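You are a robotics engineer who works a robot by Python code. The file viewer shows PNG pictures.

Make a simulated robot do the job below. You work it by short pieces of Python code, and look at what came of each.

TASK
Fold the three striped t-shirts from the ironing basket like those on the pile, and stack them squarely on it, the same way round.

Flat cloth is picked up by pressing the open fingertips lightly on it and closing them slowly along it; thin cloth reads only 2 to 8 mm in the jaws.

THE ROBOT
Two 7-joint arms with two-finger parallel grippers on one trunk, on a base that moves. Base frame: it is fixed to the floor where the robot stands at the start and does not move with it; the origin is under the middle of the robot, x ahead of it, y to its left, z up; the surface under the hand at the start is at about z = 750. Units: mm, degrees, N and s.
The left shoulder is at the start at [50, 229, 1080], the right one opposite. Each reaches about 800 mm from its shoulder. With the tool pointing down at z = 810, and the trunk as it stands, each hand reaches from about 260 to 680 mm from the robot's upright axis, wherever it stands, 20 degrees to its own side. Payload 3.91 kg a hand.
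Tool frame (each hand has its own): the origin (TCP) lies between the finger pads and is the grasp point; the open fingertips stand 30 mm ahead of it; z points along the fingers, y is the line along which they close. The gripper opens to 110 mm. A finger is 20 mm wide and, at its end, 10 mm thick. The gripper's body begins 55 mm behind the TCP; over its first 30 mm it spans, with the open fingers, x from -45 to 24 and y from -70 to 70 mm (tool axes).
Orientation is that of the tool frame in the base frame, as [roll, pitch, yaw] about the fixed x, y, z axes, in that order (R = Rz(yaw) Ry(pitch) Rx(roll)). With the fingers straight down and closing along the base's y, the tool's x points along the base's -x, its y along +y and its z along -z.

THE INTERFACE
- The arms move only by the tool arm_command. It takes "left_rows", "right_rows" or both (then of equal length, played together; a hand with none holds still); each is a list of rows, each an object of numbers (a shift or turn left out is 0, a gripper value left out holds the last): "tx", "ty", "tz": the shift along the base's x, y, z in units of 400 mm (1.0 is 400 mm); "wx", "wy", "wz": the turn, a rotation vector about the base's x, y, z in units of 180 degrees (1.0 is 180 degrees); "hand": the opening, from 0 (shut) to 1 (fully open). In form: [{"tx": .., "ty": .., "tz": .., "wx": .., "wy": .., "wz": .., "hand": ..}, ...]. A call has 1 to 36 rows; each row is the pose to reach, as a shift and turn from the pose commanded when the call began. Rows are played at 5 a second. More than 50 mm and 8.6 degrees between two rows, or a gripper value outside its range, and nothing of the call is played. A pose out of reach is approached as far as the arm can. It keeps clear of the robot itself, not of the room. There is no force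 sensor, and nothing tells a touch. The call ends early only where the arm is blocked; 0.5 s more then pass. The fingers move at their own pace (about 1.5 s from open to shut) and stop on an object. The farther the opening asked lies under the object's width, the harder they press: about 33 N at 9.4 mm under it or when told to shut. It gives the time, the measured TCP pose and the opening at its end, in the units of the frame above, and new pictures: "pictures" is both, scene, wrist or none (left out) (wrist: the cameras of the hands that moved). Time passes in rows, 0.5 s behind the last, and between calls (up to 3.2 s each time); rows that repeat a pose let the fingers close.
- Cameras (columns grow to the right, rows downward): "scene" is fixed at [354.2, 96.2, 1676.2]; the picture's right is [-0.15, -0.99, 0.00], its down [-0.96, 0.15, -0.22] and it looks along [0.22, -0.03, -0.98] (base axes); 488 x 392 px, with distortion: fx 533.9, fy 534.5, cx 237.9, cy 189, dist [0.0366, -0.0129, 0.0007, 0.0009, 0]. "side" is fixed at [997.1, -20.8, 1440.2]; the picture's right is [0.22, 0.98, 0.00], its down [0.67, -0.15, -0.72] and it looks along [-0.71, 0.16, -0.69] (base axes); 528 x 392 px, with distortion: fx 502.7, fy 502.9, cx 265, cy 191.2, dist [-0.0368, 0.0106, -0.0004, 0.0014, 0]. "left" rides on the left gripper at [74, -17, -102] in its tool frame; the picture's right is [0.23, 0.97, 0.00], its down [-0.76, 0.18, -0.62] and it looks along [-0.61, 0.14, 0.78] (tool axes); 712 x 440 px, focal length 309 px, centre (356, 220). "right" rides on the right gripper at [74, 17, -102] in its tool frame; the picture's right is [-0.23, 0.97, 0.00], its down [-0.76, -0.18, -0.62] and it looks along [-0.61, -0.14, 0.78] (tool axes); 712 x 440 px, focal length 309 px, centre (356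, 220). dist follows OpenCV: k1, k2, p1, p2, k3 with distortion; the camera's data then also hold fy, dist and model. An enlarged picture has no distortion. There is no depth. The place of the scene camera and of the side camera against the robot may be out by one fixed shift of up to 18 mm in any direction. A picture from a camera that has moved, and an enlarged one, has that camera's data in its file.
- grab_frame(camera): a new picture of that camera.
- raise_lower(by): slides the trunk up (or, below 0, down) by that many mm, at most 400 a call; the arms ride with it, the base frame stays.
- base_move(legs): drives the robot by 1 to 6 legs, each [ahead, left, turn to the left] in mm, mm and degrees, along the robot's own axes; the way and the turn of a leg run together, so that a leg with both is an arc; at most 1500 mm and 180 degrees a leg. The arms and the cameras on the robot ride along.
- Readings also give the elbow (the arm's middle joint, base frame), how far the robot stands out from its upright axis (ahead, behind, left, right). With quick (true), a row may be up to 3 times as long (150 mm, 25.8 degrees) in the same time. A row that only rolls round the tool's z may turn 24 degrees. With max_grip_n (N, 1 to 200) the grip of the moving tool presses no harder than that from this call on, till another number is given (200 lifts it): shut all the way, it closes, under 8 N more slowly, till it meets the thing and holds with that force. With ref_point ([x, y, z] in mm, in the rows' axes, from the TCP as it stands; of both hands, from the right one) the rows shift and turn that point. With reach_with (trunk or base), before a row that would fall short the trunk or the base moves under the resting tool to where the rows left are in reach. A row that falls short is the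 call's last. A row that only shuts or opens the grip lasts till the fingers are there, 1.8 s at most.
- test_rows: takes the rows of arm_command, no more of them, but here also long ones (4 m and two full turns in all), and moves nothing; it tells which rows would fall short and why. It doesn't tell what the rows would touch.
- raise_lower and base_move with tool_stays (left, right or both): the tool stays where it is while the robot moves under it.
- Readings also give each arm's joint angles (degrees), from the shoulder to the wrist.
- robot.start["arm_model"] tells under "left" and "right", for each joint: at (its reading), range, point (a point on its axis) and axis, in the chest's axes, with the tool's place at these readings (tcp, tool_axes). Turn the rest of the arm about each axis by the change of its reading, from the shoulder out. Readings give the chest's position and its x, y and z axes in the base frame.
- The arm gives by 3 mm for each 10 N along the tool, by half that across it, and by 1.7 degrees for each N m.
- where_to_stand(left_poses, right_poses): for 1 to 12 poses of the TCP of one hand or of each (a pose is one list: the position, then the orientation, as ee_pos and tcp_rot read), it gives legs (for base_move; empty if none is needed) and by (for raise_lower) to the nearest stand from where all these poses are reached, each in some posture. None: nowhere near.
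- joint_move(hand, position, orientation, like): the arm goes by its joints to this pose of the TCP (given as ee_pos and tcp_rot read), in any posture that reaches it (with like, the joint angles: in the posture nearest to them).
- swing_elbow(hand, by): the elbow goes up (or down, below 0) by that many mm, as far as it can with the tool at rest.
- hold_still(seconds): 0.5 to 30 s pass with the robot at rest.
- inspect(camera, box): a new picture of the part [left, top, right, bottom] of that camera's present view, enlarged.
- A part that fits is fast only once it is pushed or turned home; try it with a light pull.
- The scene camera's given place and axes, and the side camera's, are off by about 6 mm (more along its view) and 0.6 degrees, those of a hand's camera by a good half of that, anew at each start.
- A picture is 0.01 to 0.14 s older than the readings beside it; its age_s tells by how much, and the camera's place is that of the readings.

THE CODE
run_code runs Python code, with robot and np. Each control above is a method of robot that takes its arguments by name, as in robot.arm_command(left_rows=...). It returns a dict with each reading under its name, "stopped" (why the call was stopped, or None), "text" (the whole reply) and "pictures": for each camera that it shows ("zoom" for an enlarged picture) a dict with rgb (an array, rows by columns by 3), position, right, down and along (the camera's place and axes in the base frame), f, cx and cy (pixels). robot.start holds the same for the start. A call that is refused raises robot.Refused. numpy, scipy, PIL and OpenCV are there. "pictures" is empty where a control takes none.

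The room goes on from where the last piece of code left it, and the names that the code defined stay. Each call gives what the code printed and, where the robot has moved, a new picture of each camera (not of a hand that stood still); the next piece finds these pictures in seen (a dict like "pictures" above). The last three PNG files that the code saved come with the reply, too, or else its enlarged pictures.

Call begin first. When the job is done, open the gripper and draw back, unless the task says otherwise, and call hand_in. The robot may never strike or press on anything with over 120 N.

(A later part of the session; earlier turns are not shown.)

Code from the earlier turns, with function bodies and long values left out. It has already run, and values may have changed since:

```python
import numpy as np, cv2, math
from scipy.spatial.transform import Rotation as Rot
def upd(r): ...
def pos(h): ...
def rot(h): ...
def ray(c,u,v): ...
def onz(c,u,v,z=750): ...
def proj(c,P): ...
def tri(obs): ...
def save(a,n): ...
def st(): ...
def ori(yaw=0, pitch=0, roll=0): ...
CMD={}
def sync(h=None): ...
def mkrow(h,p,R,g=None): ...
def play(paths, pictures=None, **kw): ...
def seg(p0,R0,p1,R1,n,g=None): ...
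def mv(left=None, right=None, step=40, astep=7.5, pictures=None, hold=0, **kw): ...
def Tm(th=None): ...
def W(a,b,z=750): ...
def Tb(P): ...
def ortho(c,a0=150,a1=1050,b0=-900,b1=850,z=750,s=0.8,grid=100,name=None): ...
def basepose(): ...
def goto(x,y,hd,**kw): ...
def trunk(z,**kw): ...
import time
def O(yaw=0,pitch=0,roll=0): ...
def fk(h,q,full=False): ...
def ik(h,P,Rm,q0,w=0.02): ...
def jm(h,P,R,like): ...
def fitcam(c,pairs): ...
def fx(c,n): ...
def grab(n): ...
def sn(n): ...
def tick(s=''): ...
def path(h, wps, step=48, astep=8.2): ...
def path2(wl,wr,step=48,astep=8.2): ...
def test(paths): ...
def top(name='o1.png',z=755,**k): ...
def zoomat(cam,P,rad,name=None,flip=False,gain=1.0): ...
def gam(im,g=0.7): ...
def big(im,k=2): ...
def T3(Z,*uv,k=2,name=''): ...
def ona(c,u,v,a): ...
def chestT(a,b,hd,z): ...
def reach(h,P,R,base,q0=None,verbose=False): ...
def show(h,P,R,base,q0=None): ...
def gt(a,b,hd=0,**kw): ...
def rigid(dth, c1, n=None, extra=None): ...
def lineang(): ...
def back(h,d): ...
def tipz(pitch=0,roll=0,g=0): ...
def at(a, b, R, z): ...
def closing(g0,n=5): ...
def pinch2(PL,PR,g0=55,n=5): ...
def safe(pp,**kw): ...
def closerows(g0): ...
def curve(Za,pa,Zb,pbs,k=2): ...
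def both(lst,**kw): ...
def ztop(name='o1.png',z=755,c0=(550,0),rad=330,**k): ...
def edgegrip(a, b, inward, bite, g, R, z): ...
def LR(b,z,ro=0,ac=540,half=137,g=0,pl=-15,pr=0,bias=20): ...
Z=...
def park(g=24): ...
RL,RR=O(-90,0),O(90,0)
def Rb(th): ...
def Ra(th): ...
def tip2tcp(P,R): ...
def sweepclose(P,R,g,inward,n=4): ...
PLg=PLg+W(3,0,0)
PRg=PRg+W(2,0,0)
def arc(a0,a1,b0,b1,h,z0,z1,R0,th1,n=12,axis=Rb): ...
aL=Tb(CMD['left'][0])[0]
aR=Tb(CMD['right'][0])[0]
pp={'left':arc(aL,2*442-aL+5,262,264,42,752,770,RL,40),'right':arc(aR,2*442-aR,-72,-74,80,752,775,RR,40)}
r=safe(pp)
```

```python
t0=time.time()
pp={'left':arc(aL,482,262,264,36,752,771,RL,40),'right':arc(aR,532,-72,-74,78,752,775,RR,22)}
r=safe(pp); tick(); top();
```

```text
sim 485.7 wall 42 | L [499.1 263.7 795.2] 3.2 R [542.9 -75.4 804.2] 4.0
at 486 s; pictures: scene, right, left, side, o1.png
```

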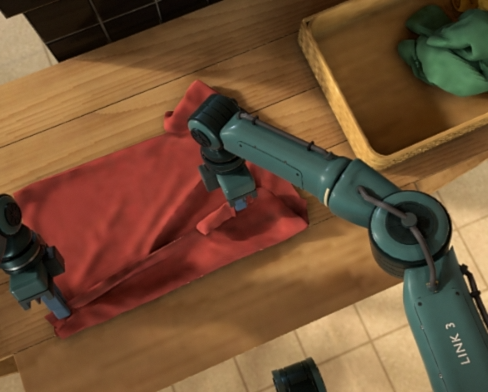

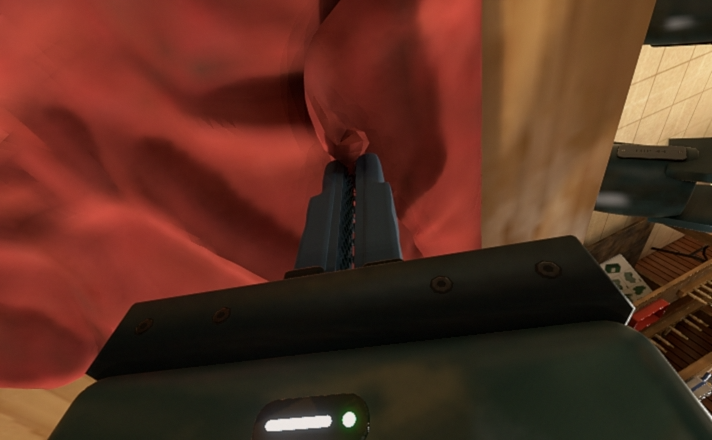

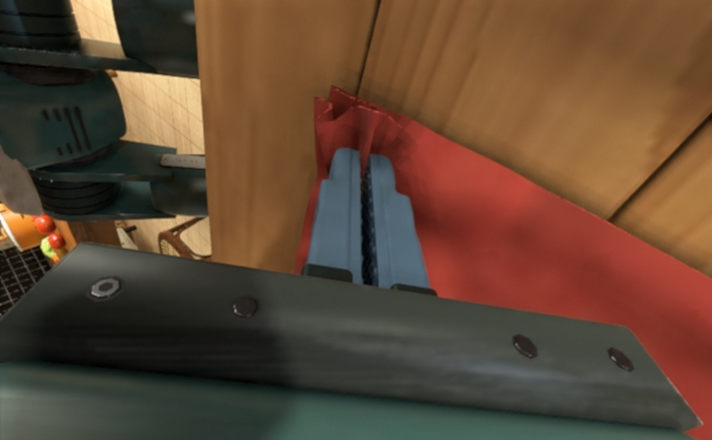

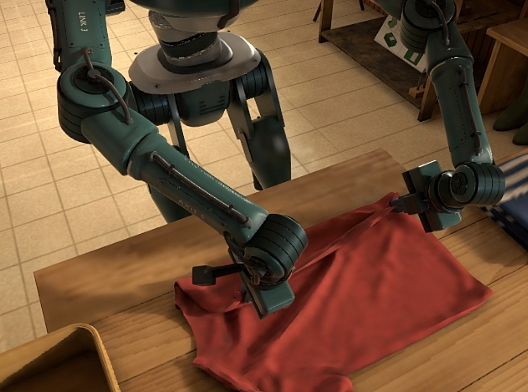

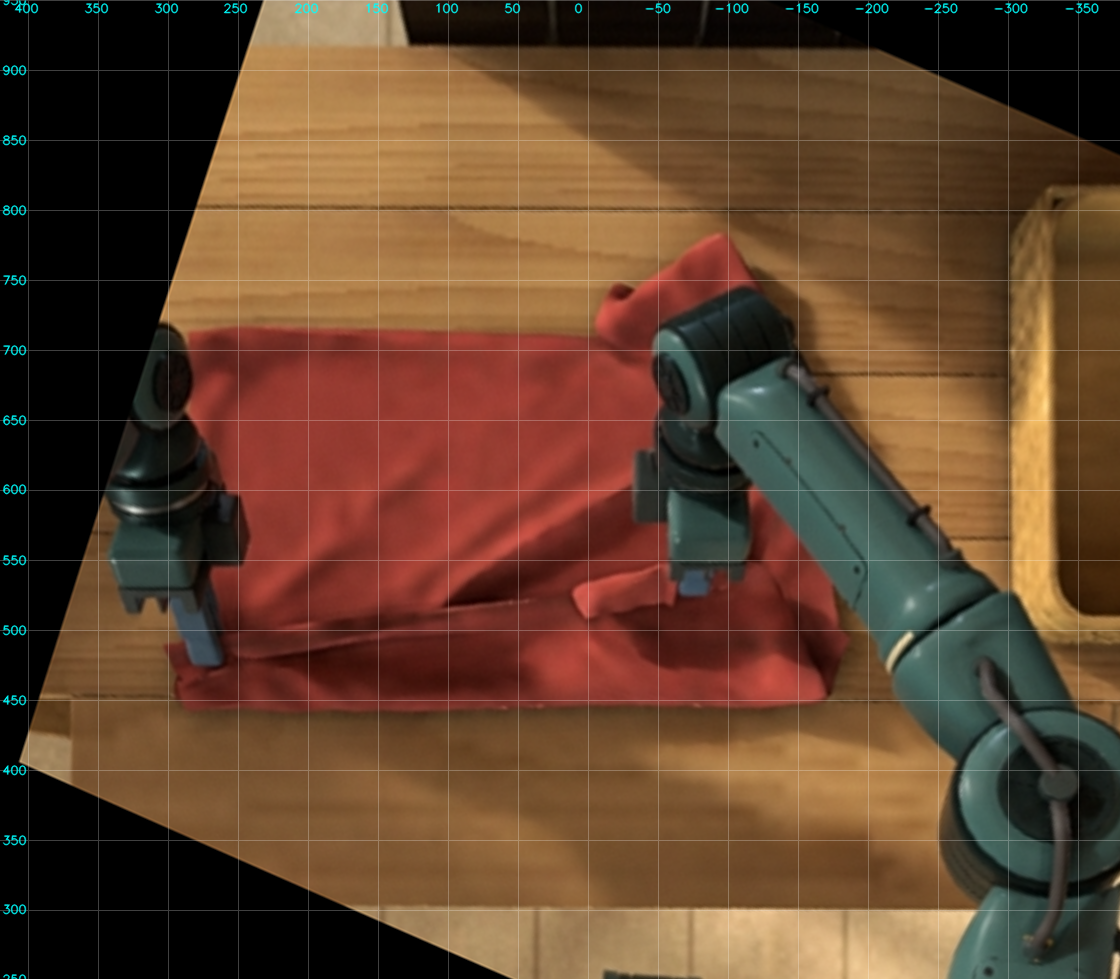

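```python
t0=time.time()
def home(g=60):
    B=Tb([*basepose()[:2],0]); return [(W(B[0]+345,B[1]+330,1050),O(-40,0),g)],[(W(B[0]+325,B[1]-320,1050),O(20,0),g)]
hl,hr=home()
pp=path2([(None,None,16),(CMD['left'][0]+W(28,0,18),None,16,3),(CMD['left'][0]+W(30,0,90),None,16)]+hl,[(None,None,16),(CMD['right'][0]+W(16,0,22),None,16,3),(CMD['right'][0]+W(12,0,90),None,16)]+hr)
r=safe(pp); tick(); top();
```

```text
sim 489.7 wall 44 | L [ 367.7  408.8 1049.1] 59.5 R [ 349.7 -239.8 1048.2] 59.4
at 490 s; pictures: scene, right, left, side, o1.png
```

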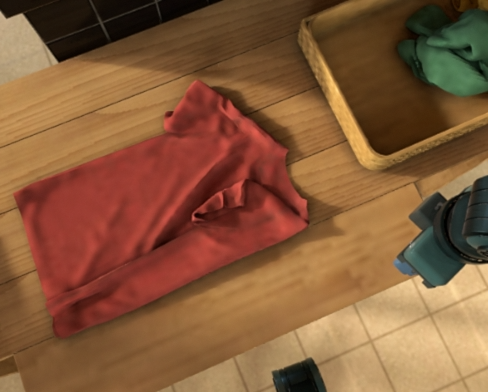

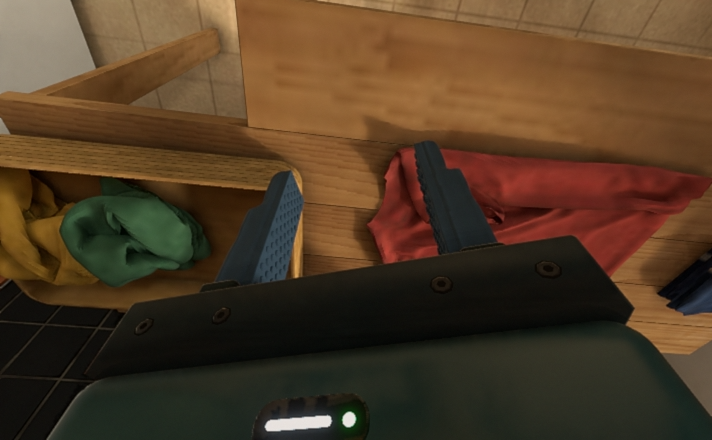

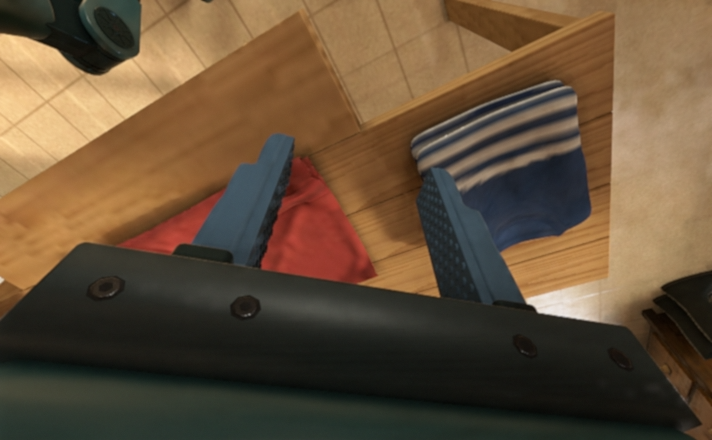

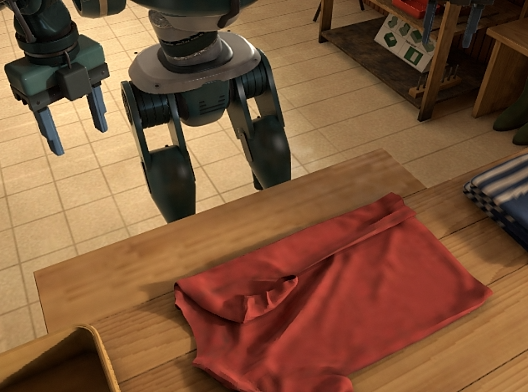

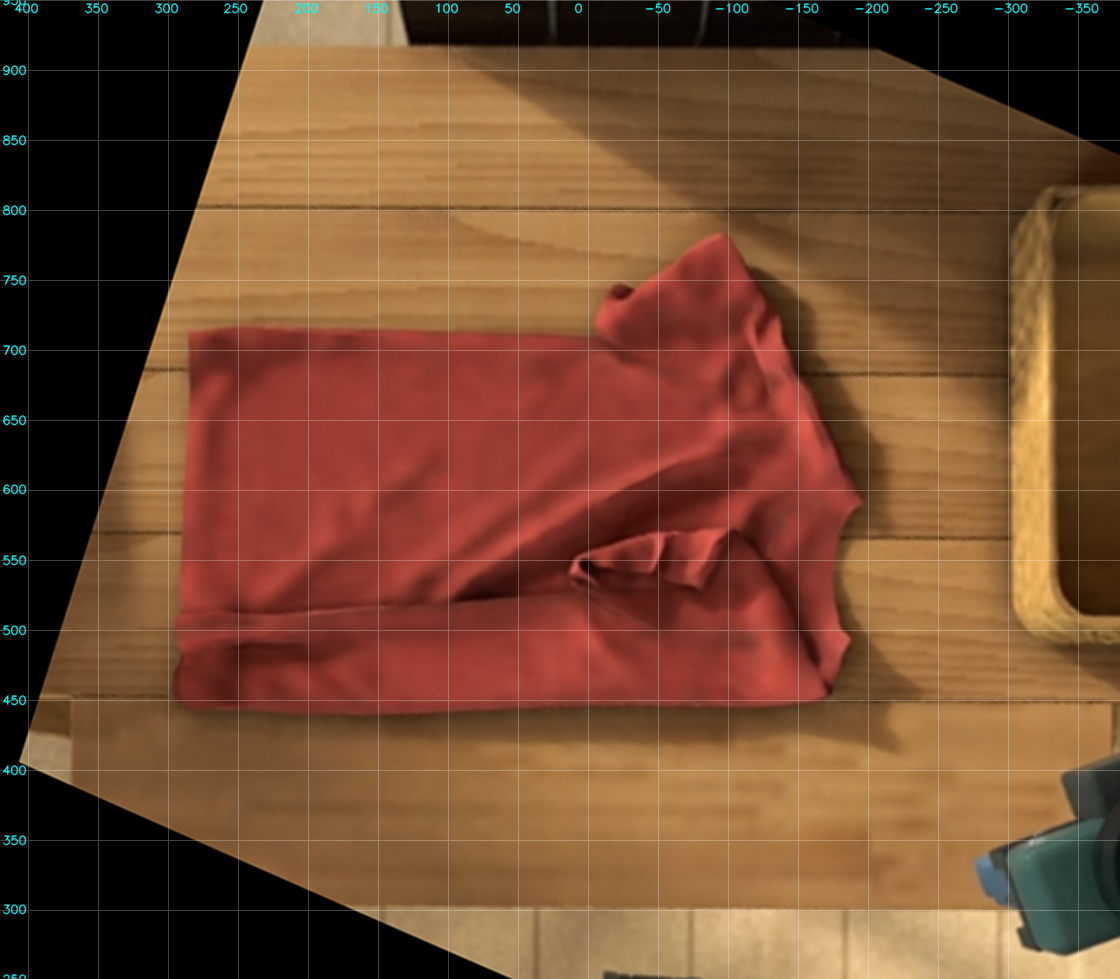

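```python
t0=time.time()
gt(88,80,0); tick()
pp=path2([(W(478,200,840),O(0,0),110),(W(478,200,785),None,110,3),(W(403,200,785),None,110,6),(W(403,200,880),None,60)],
         [(W(478,-55,840),O(0,0),110),(W(478,-55,786),None,110,3),(W(403,-55,786),None,110,6),(W(403,-55,880),None,60)])
r=safe(pp); tick()
r=safe(path2(*home())); tick(); top();
```

```text
base [62.4 96.6 15.4] table [85.3 77.2]
 sim 491.0 wall 3 | L [ 432.1  408.9 1048. ] 59.5 R [ 414.5 -238.3 1048.8] 59.4
 sim 495.1 wall 49 | L [403.6 197.6 884. ] 60.0 R [403.2 -52.2 877.9] 60.3
 sim 496.9 wall 58 | L [ 430.2  405.2 1051.5] 60.0 R [ 410.2 -242.5 1053. ] 60.3
at 497 s; pictures: scene, right, left, side, o1.png
```

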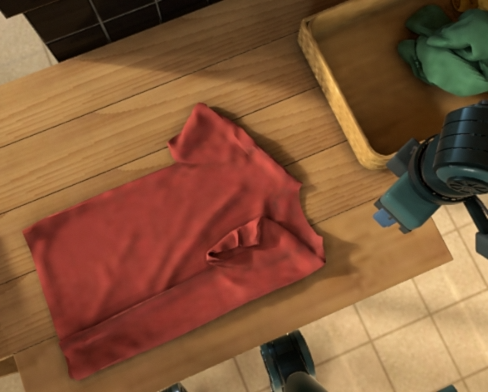

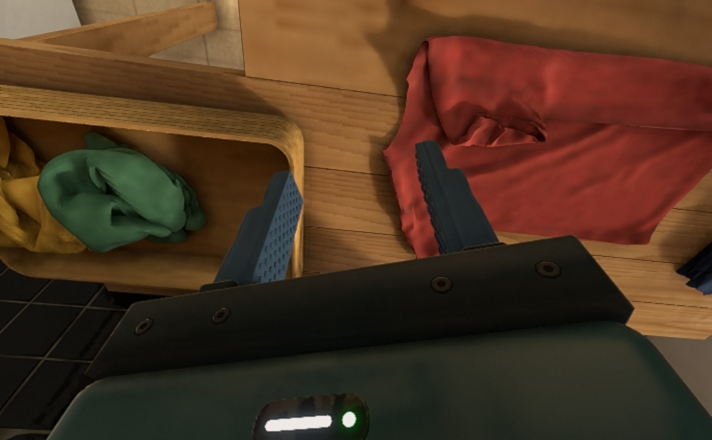

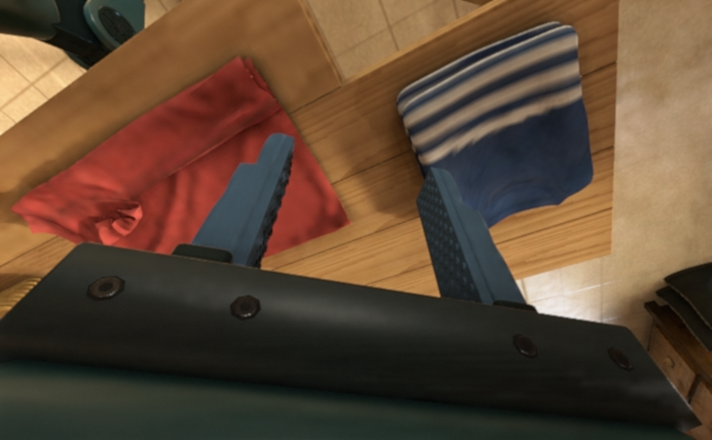

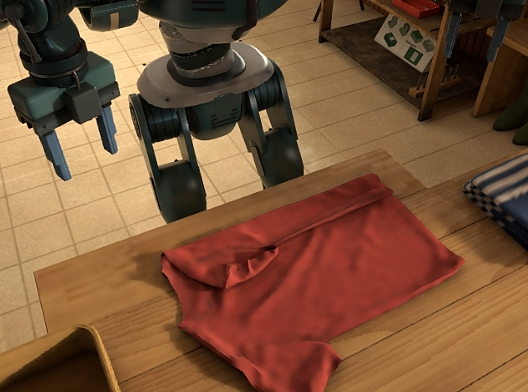

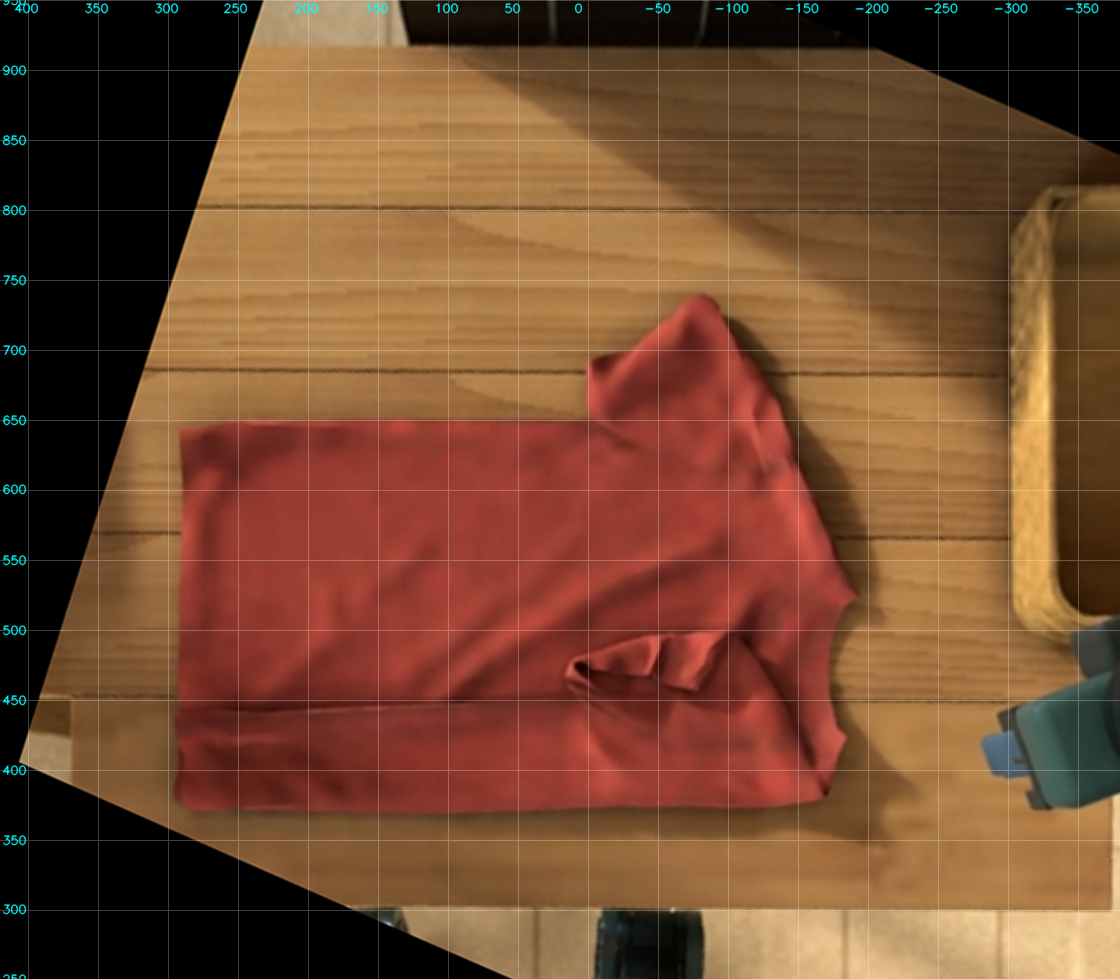

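```python
t0=time.time()
trunk(1110)
RL,RR=O(-90,0),O(90,0)
PLg=edgegrip(645,262,180,26,40,RL,779); PRg=edgegrip(724,-64,180,30,44,RR,779)
pp=path2([(PLg+[0,0,100],RL,40),(PLg+[0,0,30],RL,40,3)],[(PRg+[0,0,100],RR,44),(PRg+[0,0,30],RR,44,3)])
r=safe(pp,pictures='wrist'); tick()
save(np.hstack([r['pictures']['left']['rgb'],r['pictures']['right']['rgb']]),'a.png')
pp=path2([(PLg,None,40,3)],[(PRg,None,44,3)])
pp['left']+=sweepclose(PLg,RL,40,180); pp['right']+=sweepclose(PRg,RR,44,180)
r=safe(pp); tick()
```

```text
sim 501.1 wall 8 | L [635.6 262.5 809.2] 39.9 R [715.1 -63.5 809.2] 44.3
 sim 502.9 wall 35 | L [623.2 262.1 781. ] 3.2 R [696.9 -64.2 783.5] 4.0
at 503 s; pictures: scene, right, left, side, a.png
```

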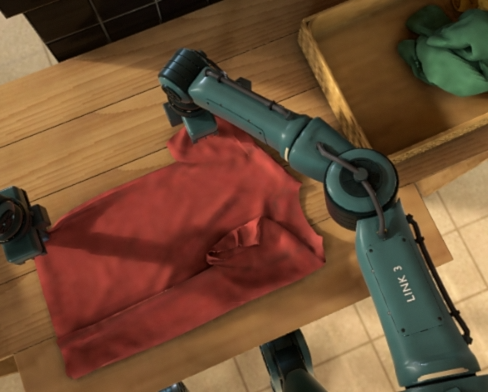

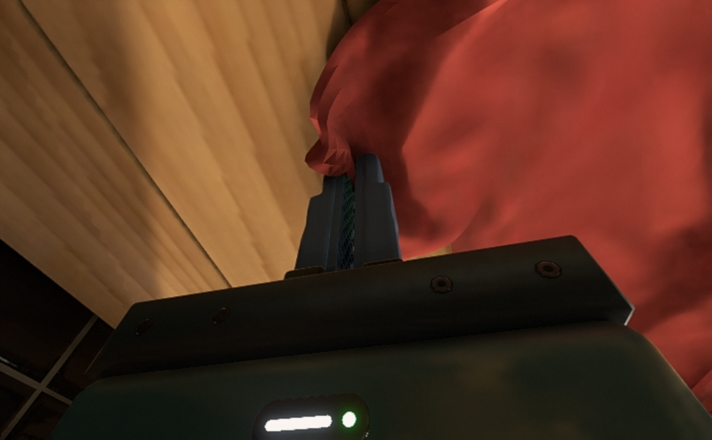

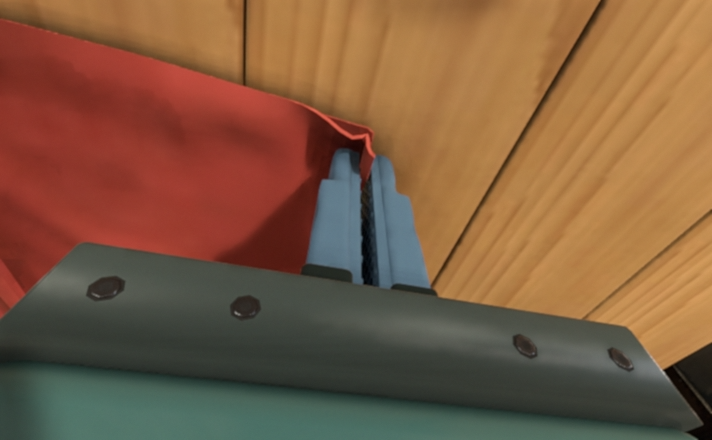

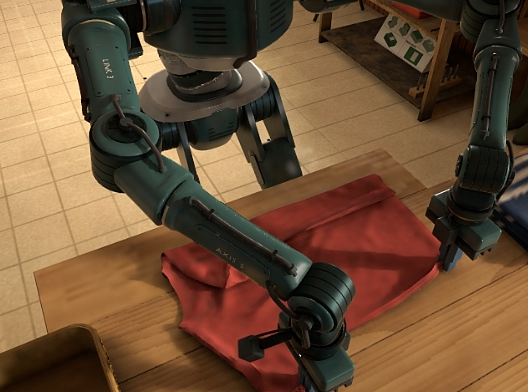

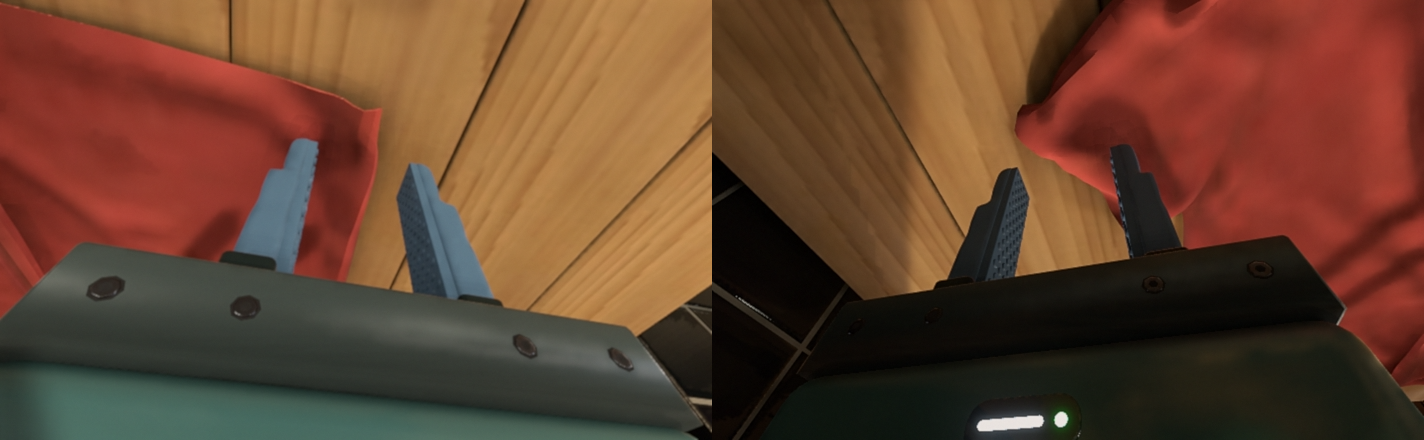

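```python
t0=time.time()
aL=Tb(CMD['left'][0])[0]; aR=Tb(CMD['right'][0])[0]; print(aL,aR)
pp={'left':arc(aL,527,262,264,40,752,771,RL,-40),'right':arc(aR,456,-64,-66,90,752,783,RR,-35)}
r=safe(pp); tick(); top();
```

```text
621.0 696.0
 sim 505.9 wall 70 | L [509.5 265.3 794.8] 3.1 R [439.  -65.1 808.2] 3.2
at 506 s; pictures: scene, right, left, side, o1.png
```

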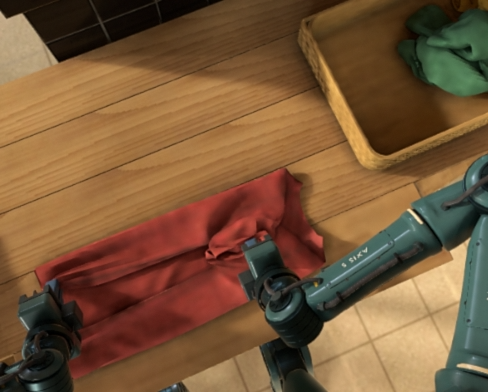

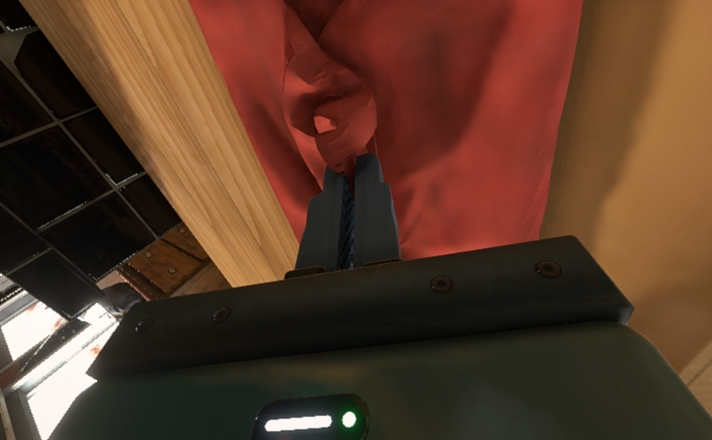

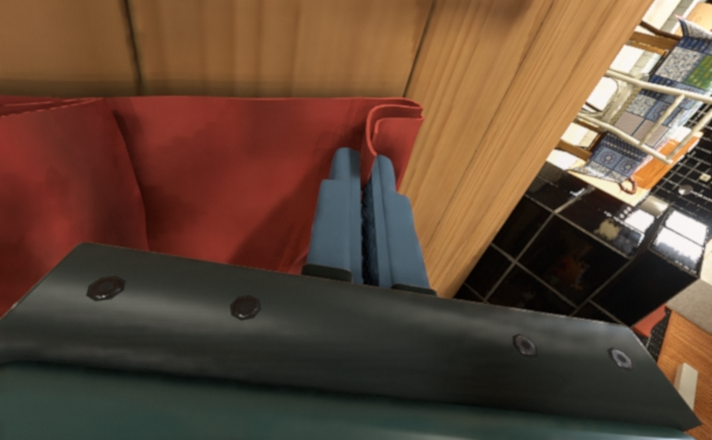

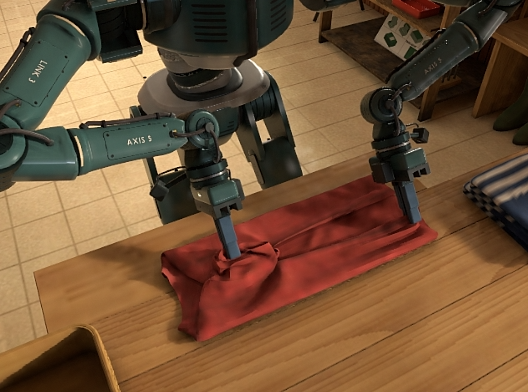

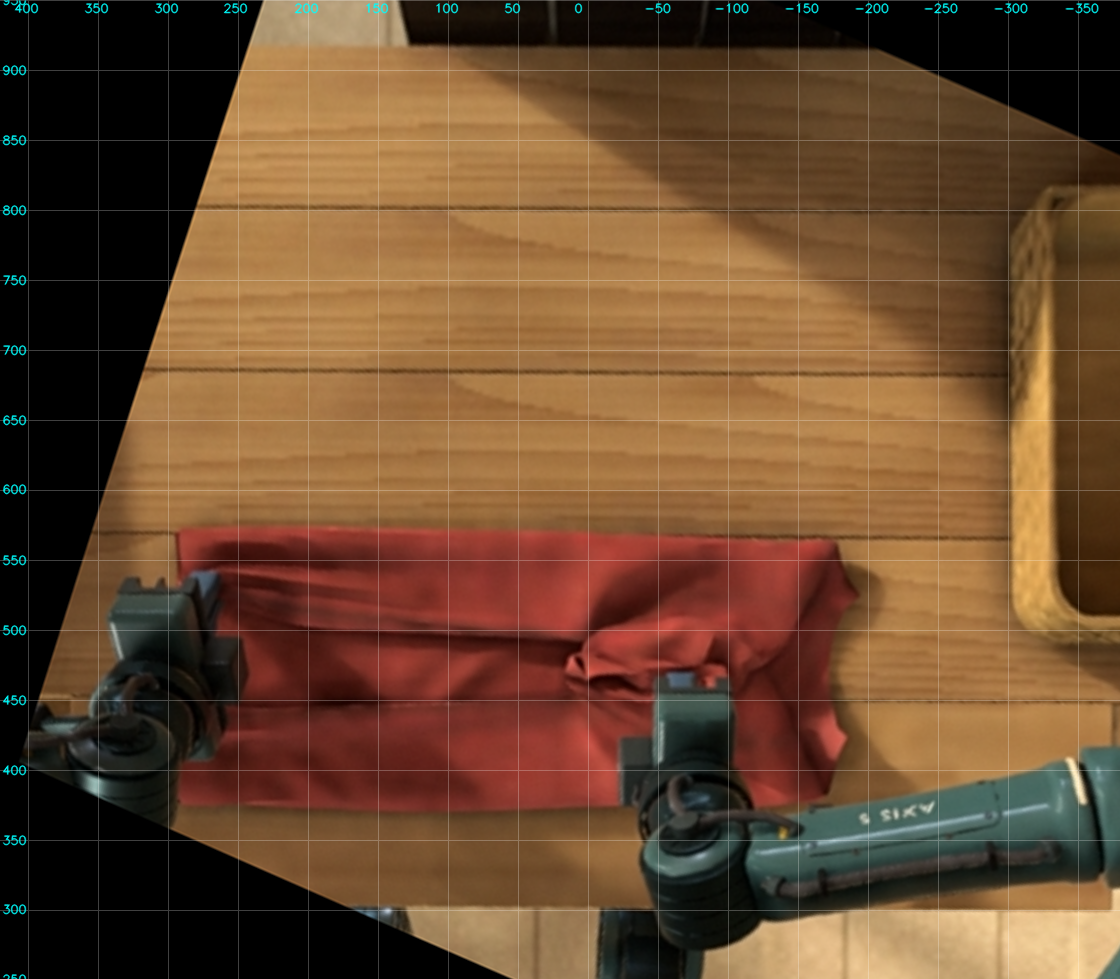

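```python
t0=time.time()
hl,hr=home()
pp=path2([(None,None,16),(CMD['left'][0]+W(-28,0,18),None,16,3),(CMD['left'][0]+W(-30,0,90),None,16)]+hl,[(None,None,16),(CMD['right'][0]+W(-26,0,16),None,16,3),(CMD['right'][0]+W(-22,0,90),None,16)]+hr)
r=safe(pp); tick(); top();
Z=[zoomat('scene',W(470,-70,760),150),zoomat('side',W(470,-70,760),130)]
save(gam(big(Z[0]['rgb'])),'a.png');save(gam(big(Z[1]['rgb'])),'b.png')
```

```text
Traceback (most recent call last):
  File "code91", line 5, in <module>
    r=safe(pp); tick(); top();
  File "code52", line 6, in safe
    if 'short' in tx: raise RuntimeError('NOT PLAYED: '+tx)
                      ^^^^^^^^^^^^^^^^^^^^^^^^^^^^^^^^^^^^^
RuntimeError: NOT PLAYED: right hand would fall short: row 5, 6, 7, 8, 9, 10, 11, 12, 13, 14, 15, 16 (row 5: joint 4 at its end (1 is at the shoulder); short by 32.0 mm and 0.0 degrees; another posture of the arm reaches the last pose; with reach_with the robot looks for a place from which the rows are in reach)
at 506 s; pictures: scene, side
```

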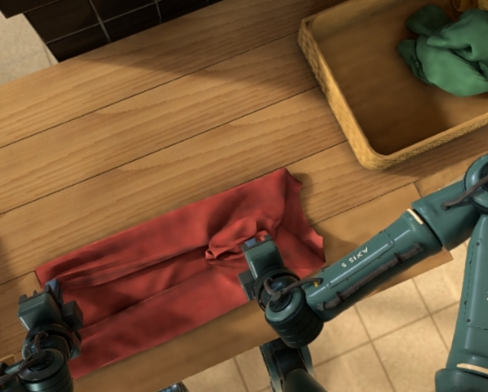

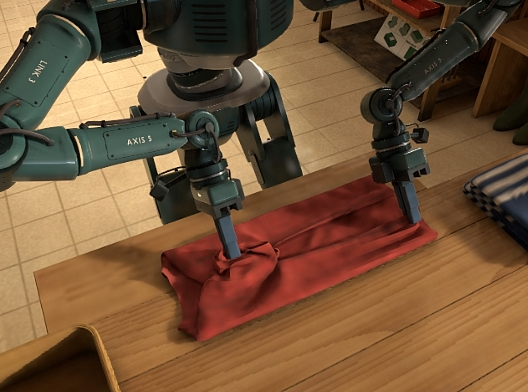

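```python
t0=time.time()
hl,hr=home()
pp=path2([(None,None,16),(CMD['left'][0]+W(-26,0,18),None,16,3),(CMD['left'][0]+W(-20,0,100),O(-90,0),16)]+hl,[(None,None,16),(CMD['right'][0]+W(-22,0,16),Rb(-28)*RR,16,3),(CMD['right'][0]+W(-12,0,100),O(90,0),16)]+hr)
r=safe(pp); tick(); top();
Z=[zoomat('scene',W(470,-70,760),150),zoomat('side',W(470,-70,760),130)]
save(gam(big(Z[0]['rgb'])),'a.png');save(gam(big(Z[1]['rgb'])),'b.png')
```

```text
sim 510.3 wall 34 | L [ 431.2  407.6 1049.6] 59.4 R [ 413.7 -243.1 1050.5] 60.3
at 510 s; pictures: scene, right, left, side, o1.png, a.png, b.png
```

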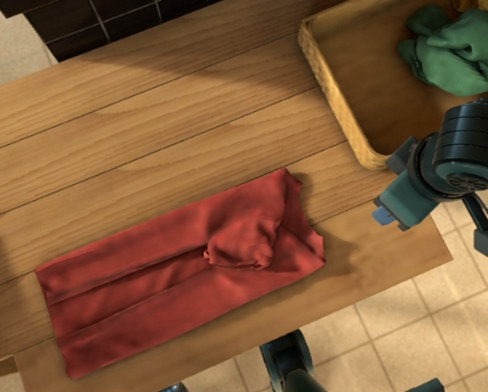

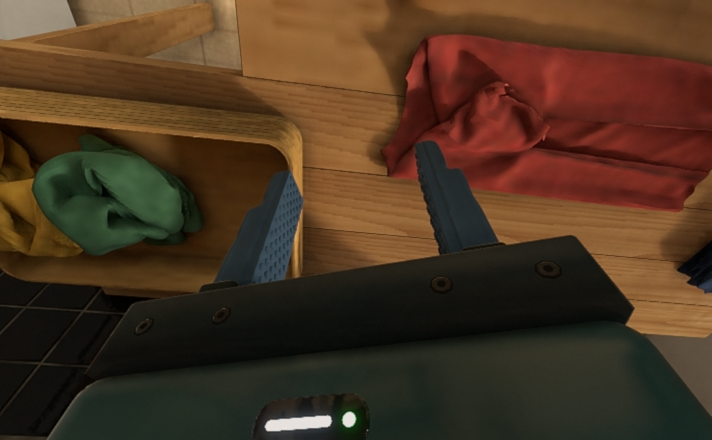

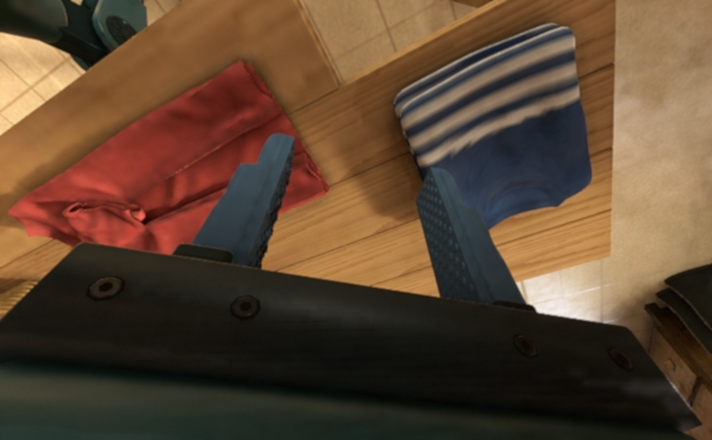

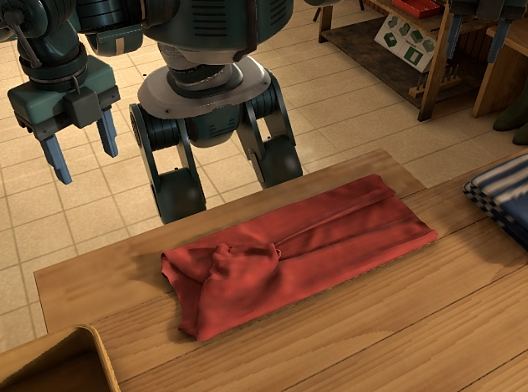

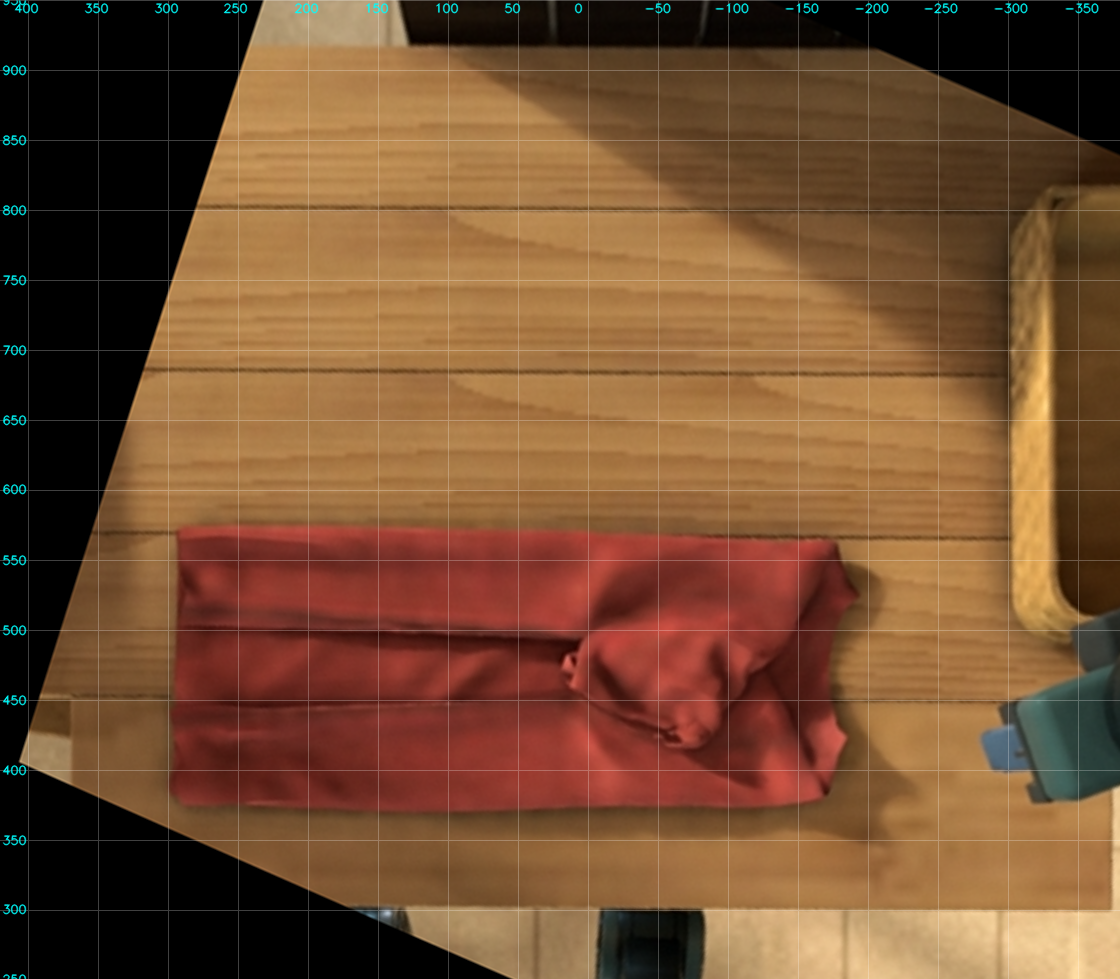

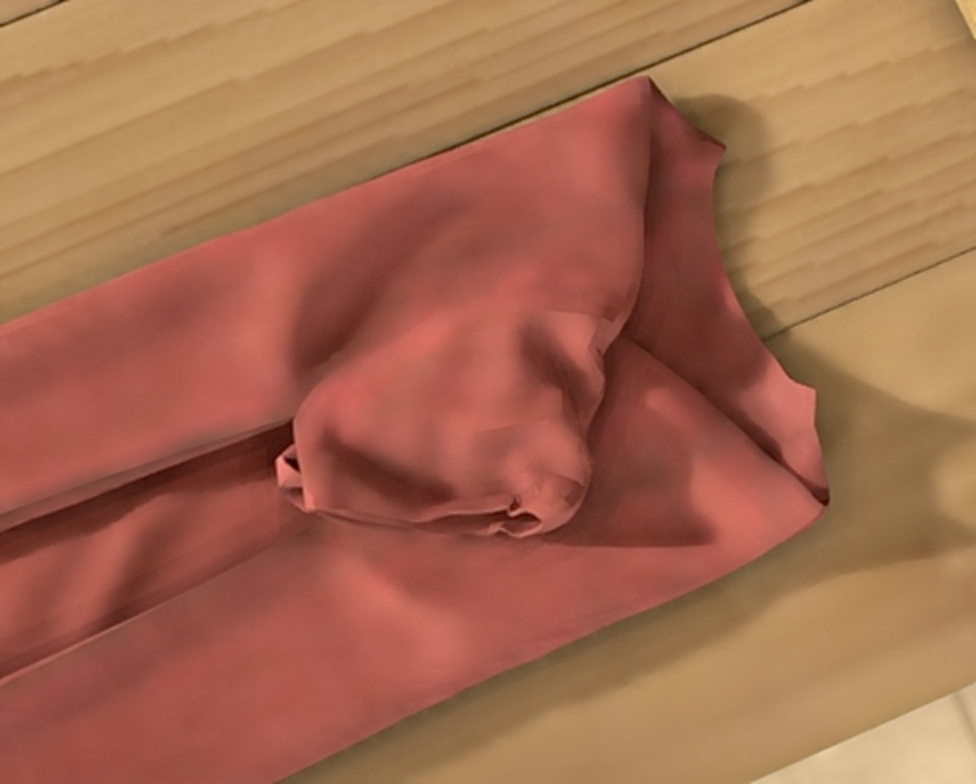

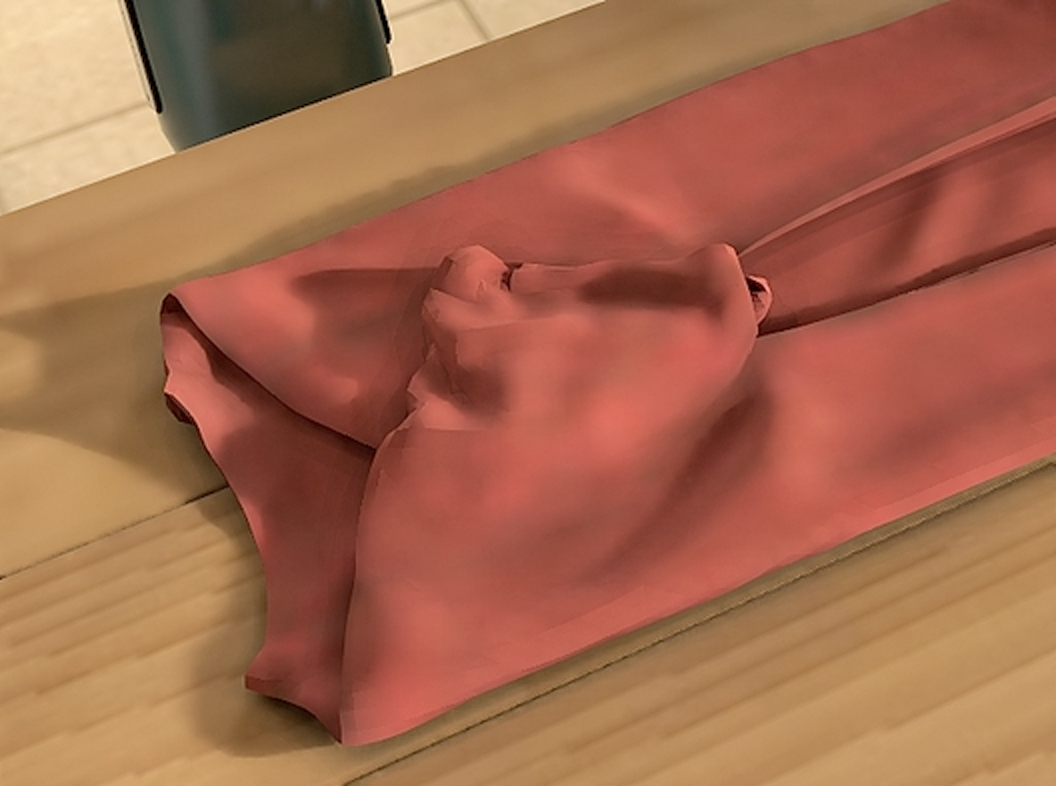

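```python
t0=time.time()
trunk(1160); gt(80,215,0); tick()
RL,RR=O(-180,4),O(0,6)
PLg=edgegrip(548,293,-90,28,42,RL,tipz(4)-1); PRg=edgegrip(400,297,-90,28,42,RR,tipz(6)-1)
pp=path2([(W(560,420,1000),O(-120,0),42),(PLg+[0,0,100],RL,42),(PLg+[0,0,30],RL,42,3)],[(W(410,100,1000),O(0,0),42),(PRg+[0,0,100],RR,42),(PRg+[0,0,30],RR,42,3)])
r=safe(pp,pictures='wrist'); tick()
```

```text
base [ 21.4 235.4  14.9] table [ 81.6 221.8]
 sim 513.6 wall 6 | L [ 429.7  546.2 1087.4] 59.4 R [ 405.5 -103.3 1087.8] 60.3
 sim 518.3 wall 16 | L [549.7 287.7 809.9] 42.6 R [395.9 288.9 809.6] 42.1
at 518 s; pictures: scene, right, left, side
```

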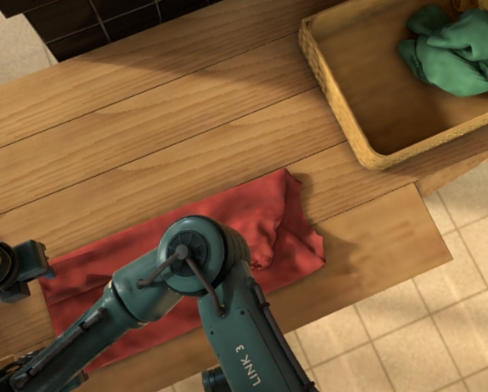

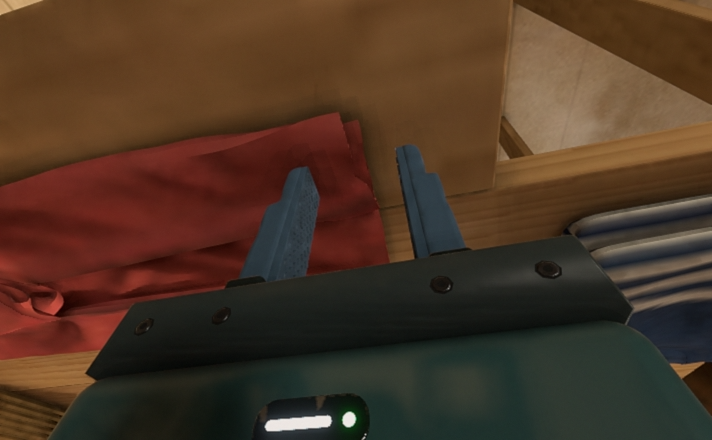

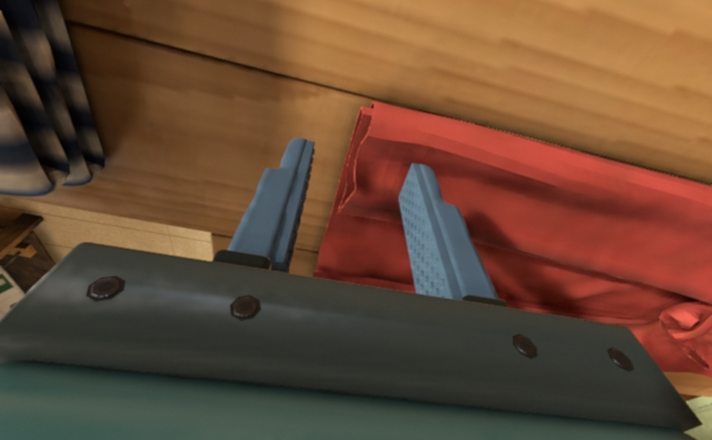

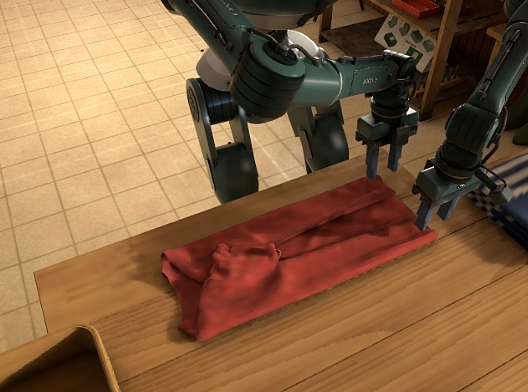

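```python
t0=time.time()
RL2,RR2=Ra(-6)*RL,Ra(-6)*RR
PLg=edgegrip(548,293,-90,28,42,RL2,780.5); PRg=edgegrip(400,297,-90,28,42,RR2,780.5)
pp=path2([(PLg,RL2,42,3)],[(PRg,RR2,42,3)])
pp['left']+=sweepclose(PLg,RL2,42,-90); pp['right']+=sweepclose(PRg,RR2,42,-90)
r=safe(pp,pictures='wrist'); tick()
save(np.hstack([r['pictures']['left']['rgb'],r['pictures']['right']['rgb']]),'a.png')
def HH(b,z,ro,aL=547,aR=399,g=0,db=0):
    A,B=Ra(ro)*RL,Ra(ro)*RR
    return (tip2tcp(W(aL,b+db,z),A),A,g),(tip2tcp(W(aR,b,z),B),B,g)
r=safe(both([HH(262,800,-3),HH(240,850,0),HH(205,890,5)],step=25)); tick()
```

```text
sim 520.2 wall 43 | L [549.2 269.9 783.2] 3.9 R [396.4 276.  783.6] 3.5
 sim 522.6 wall 99 | L [548.5 202.1 921.7] 4.0 R [395.  202.3 919.9] 3.2
at 523 s; pictures: scene, right, left, side, a.png
```

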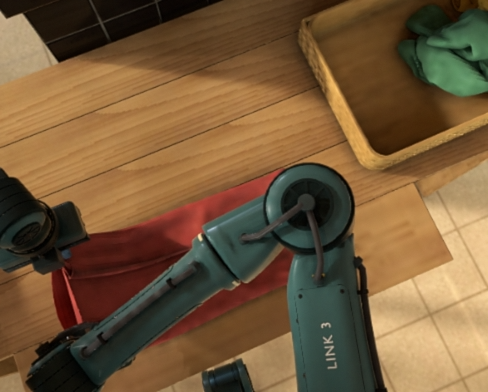

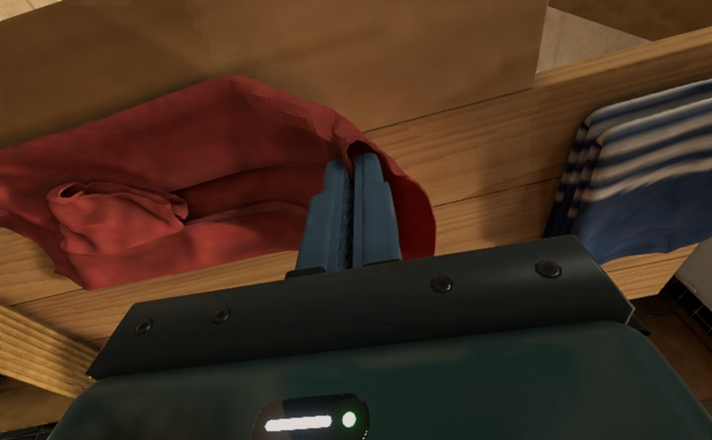

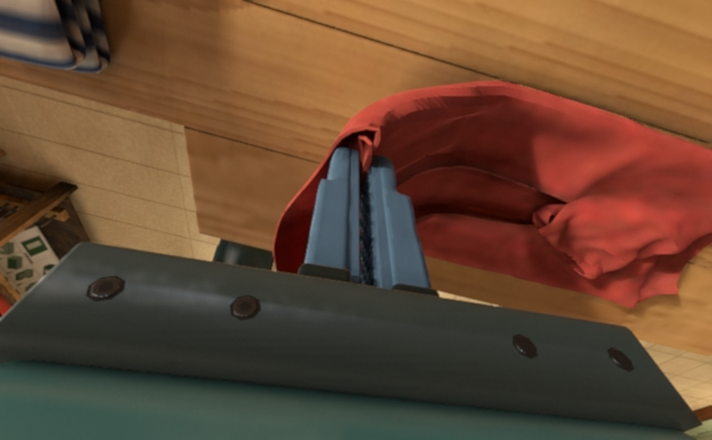

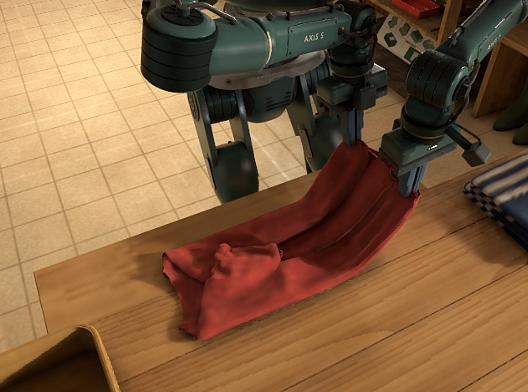

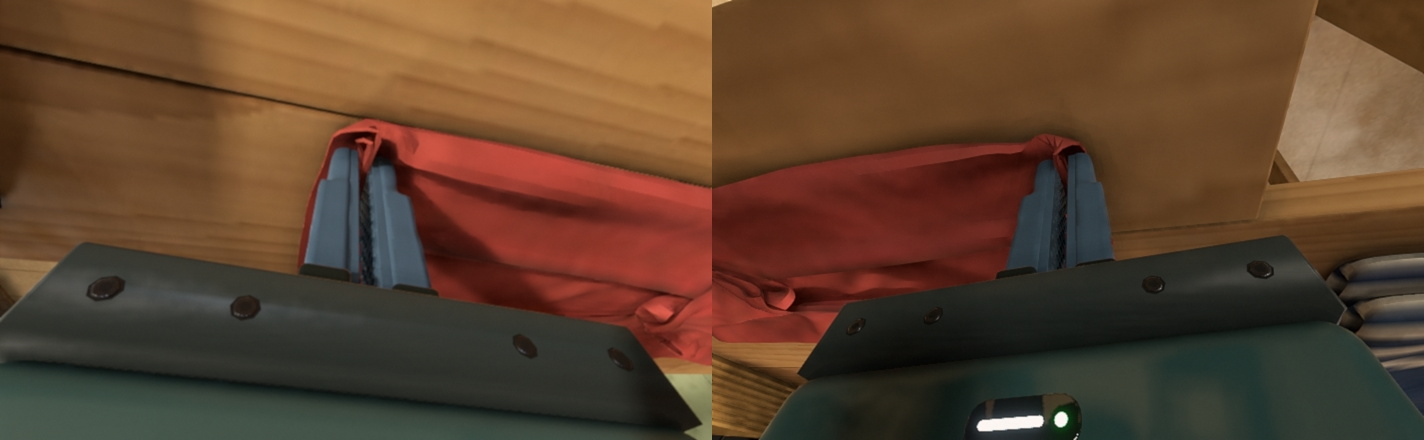

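```python
t0=time.time()
r=safe(both([HH(150,922,8)],step=25)); tick()
gt(82,25,0); tick()
gt(82,-95,0,tool_stays='both'); tick()
r=safe(both([HH(-85,880,18,aL=545,aR=398),HH(-120,825,26,aL=544,aR=398)],step=25)); tick()
```

```text
sim 524.2 wall 35 | L [548.  143.7 952.5] 4.0 R [395.  144.2 952.4] 3.2
base [73.5 47.7 14.5] table [83.3 27.1]
 sim 526.9 wall 88 | L [547.5 -56.3 949.6] 4.0 R [393.4 -55.1 950. ] 3.2
base [104.2 -70.4  15. ] table [ 82.4 -95. ]
 sim 530.0 wall 158 | L [546.3 -52.8 951. ] 4.0 R [394.6 -50.9 951.1] 3.2
 sim 532.1 wall 204 | L [ 547.1 -131.2  851.5] 4.0 R [ 393.9 -132.1  851.7] 3.2
at 532 s; pictures: scene, right, left, side
```

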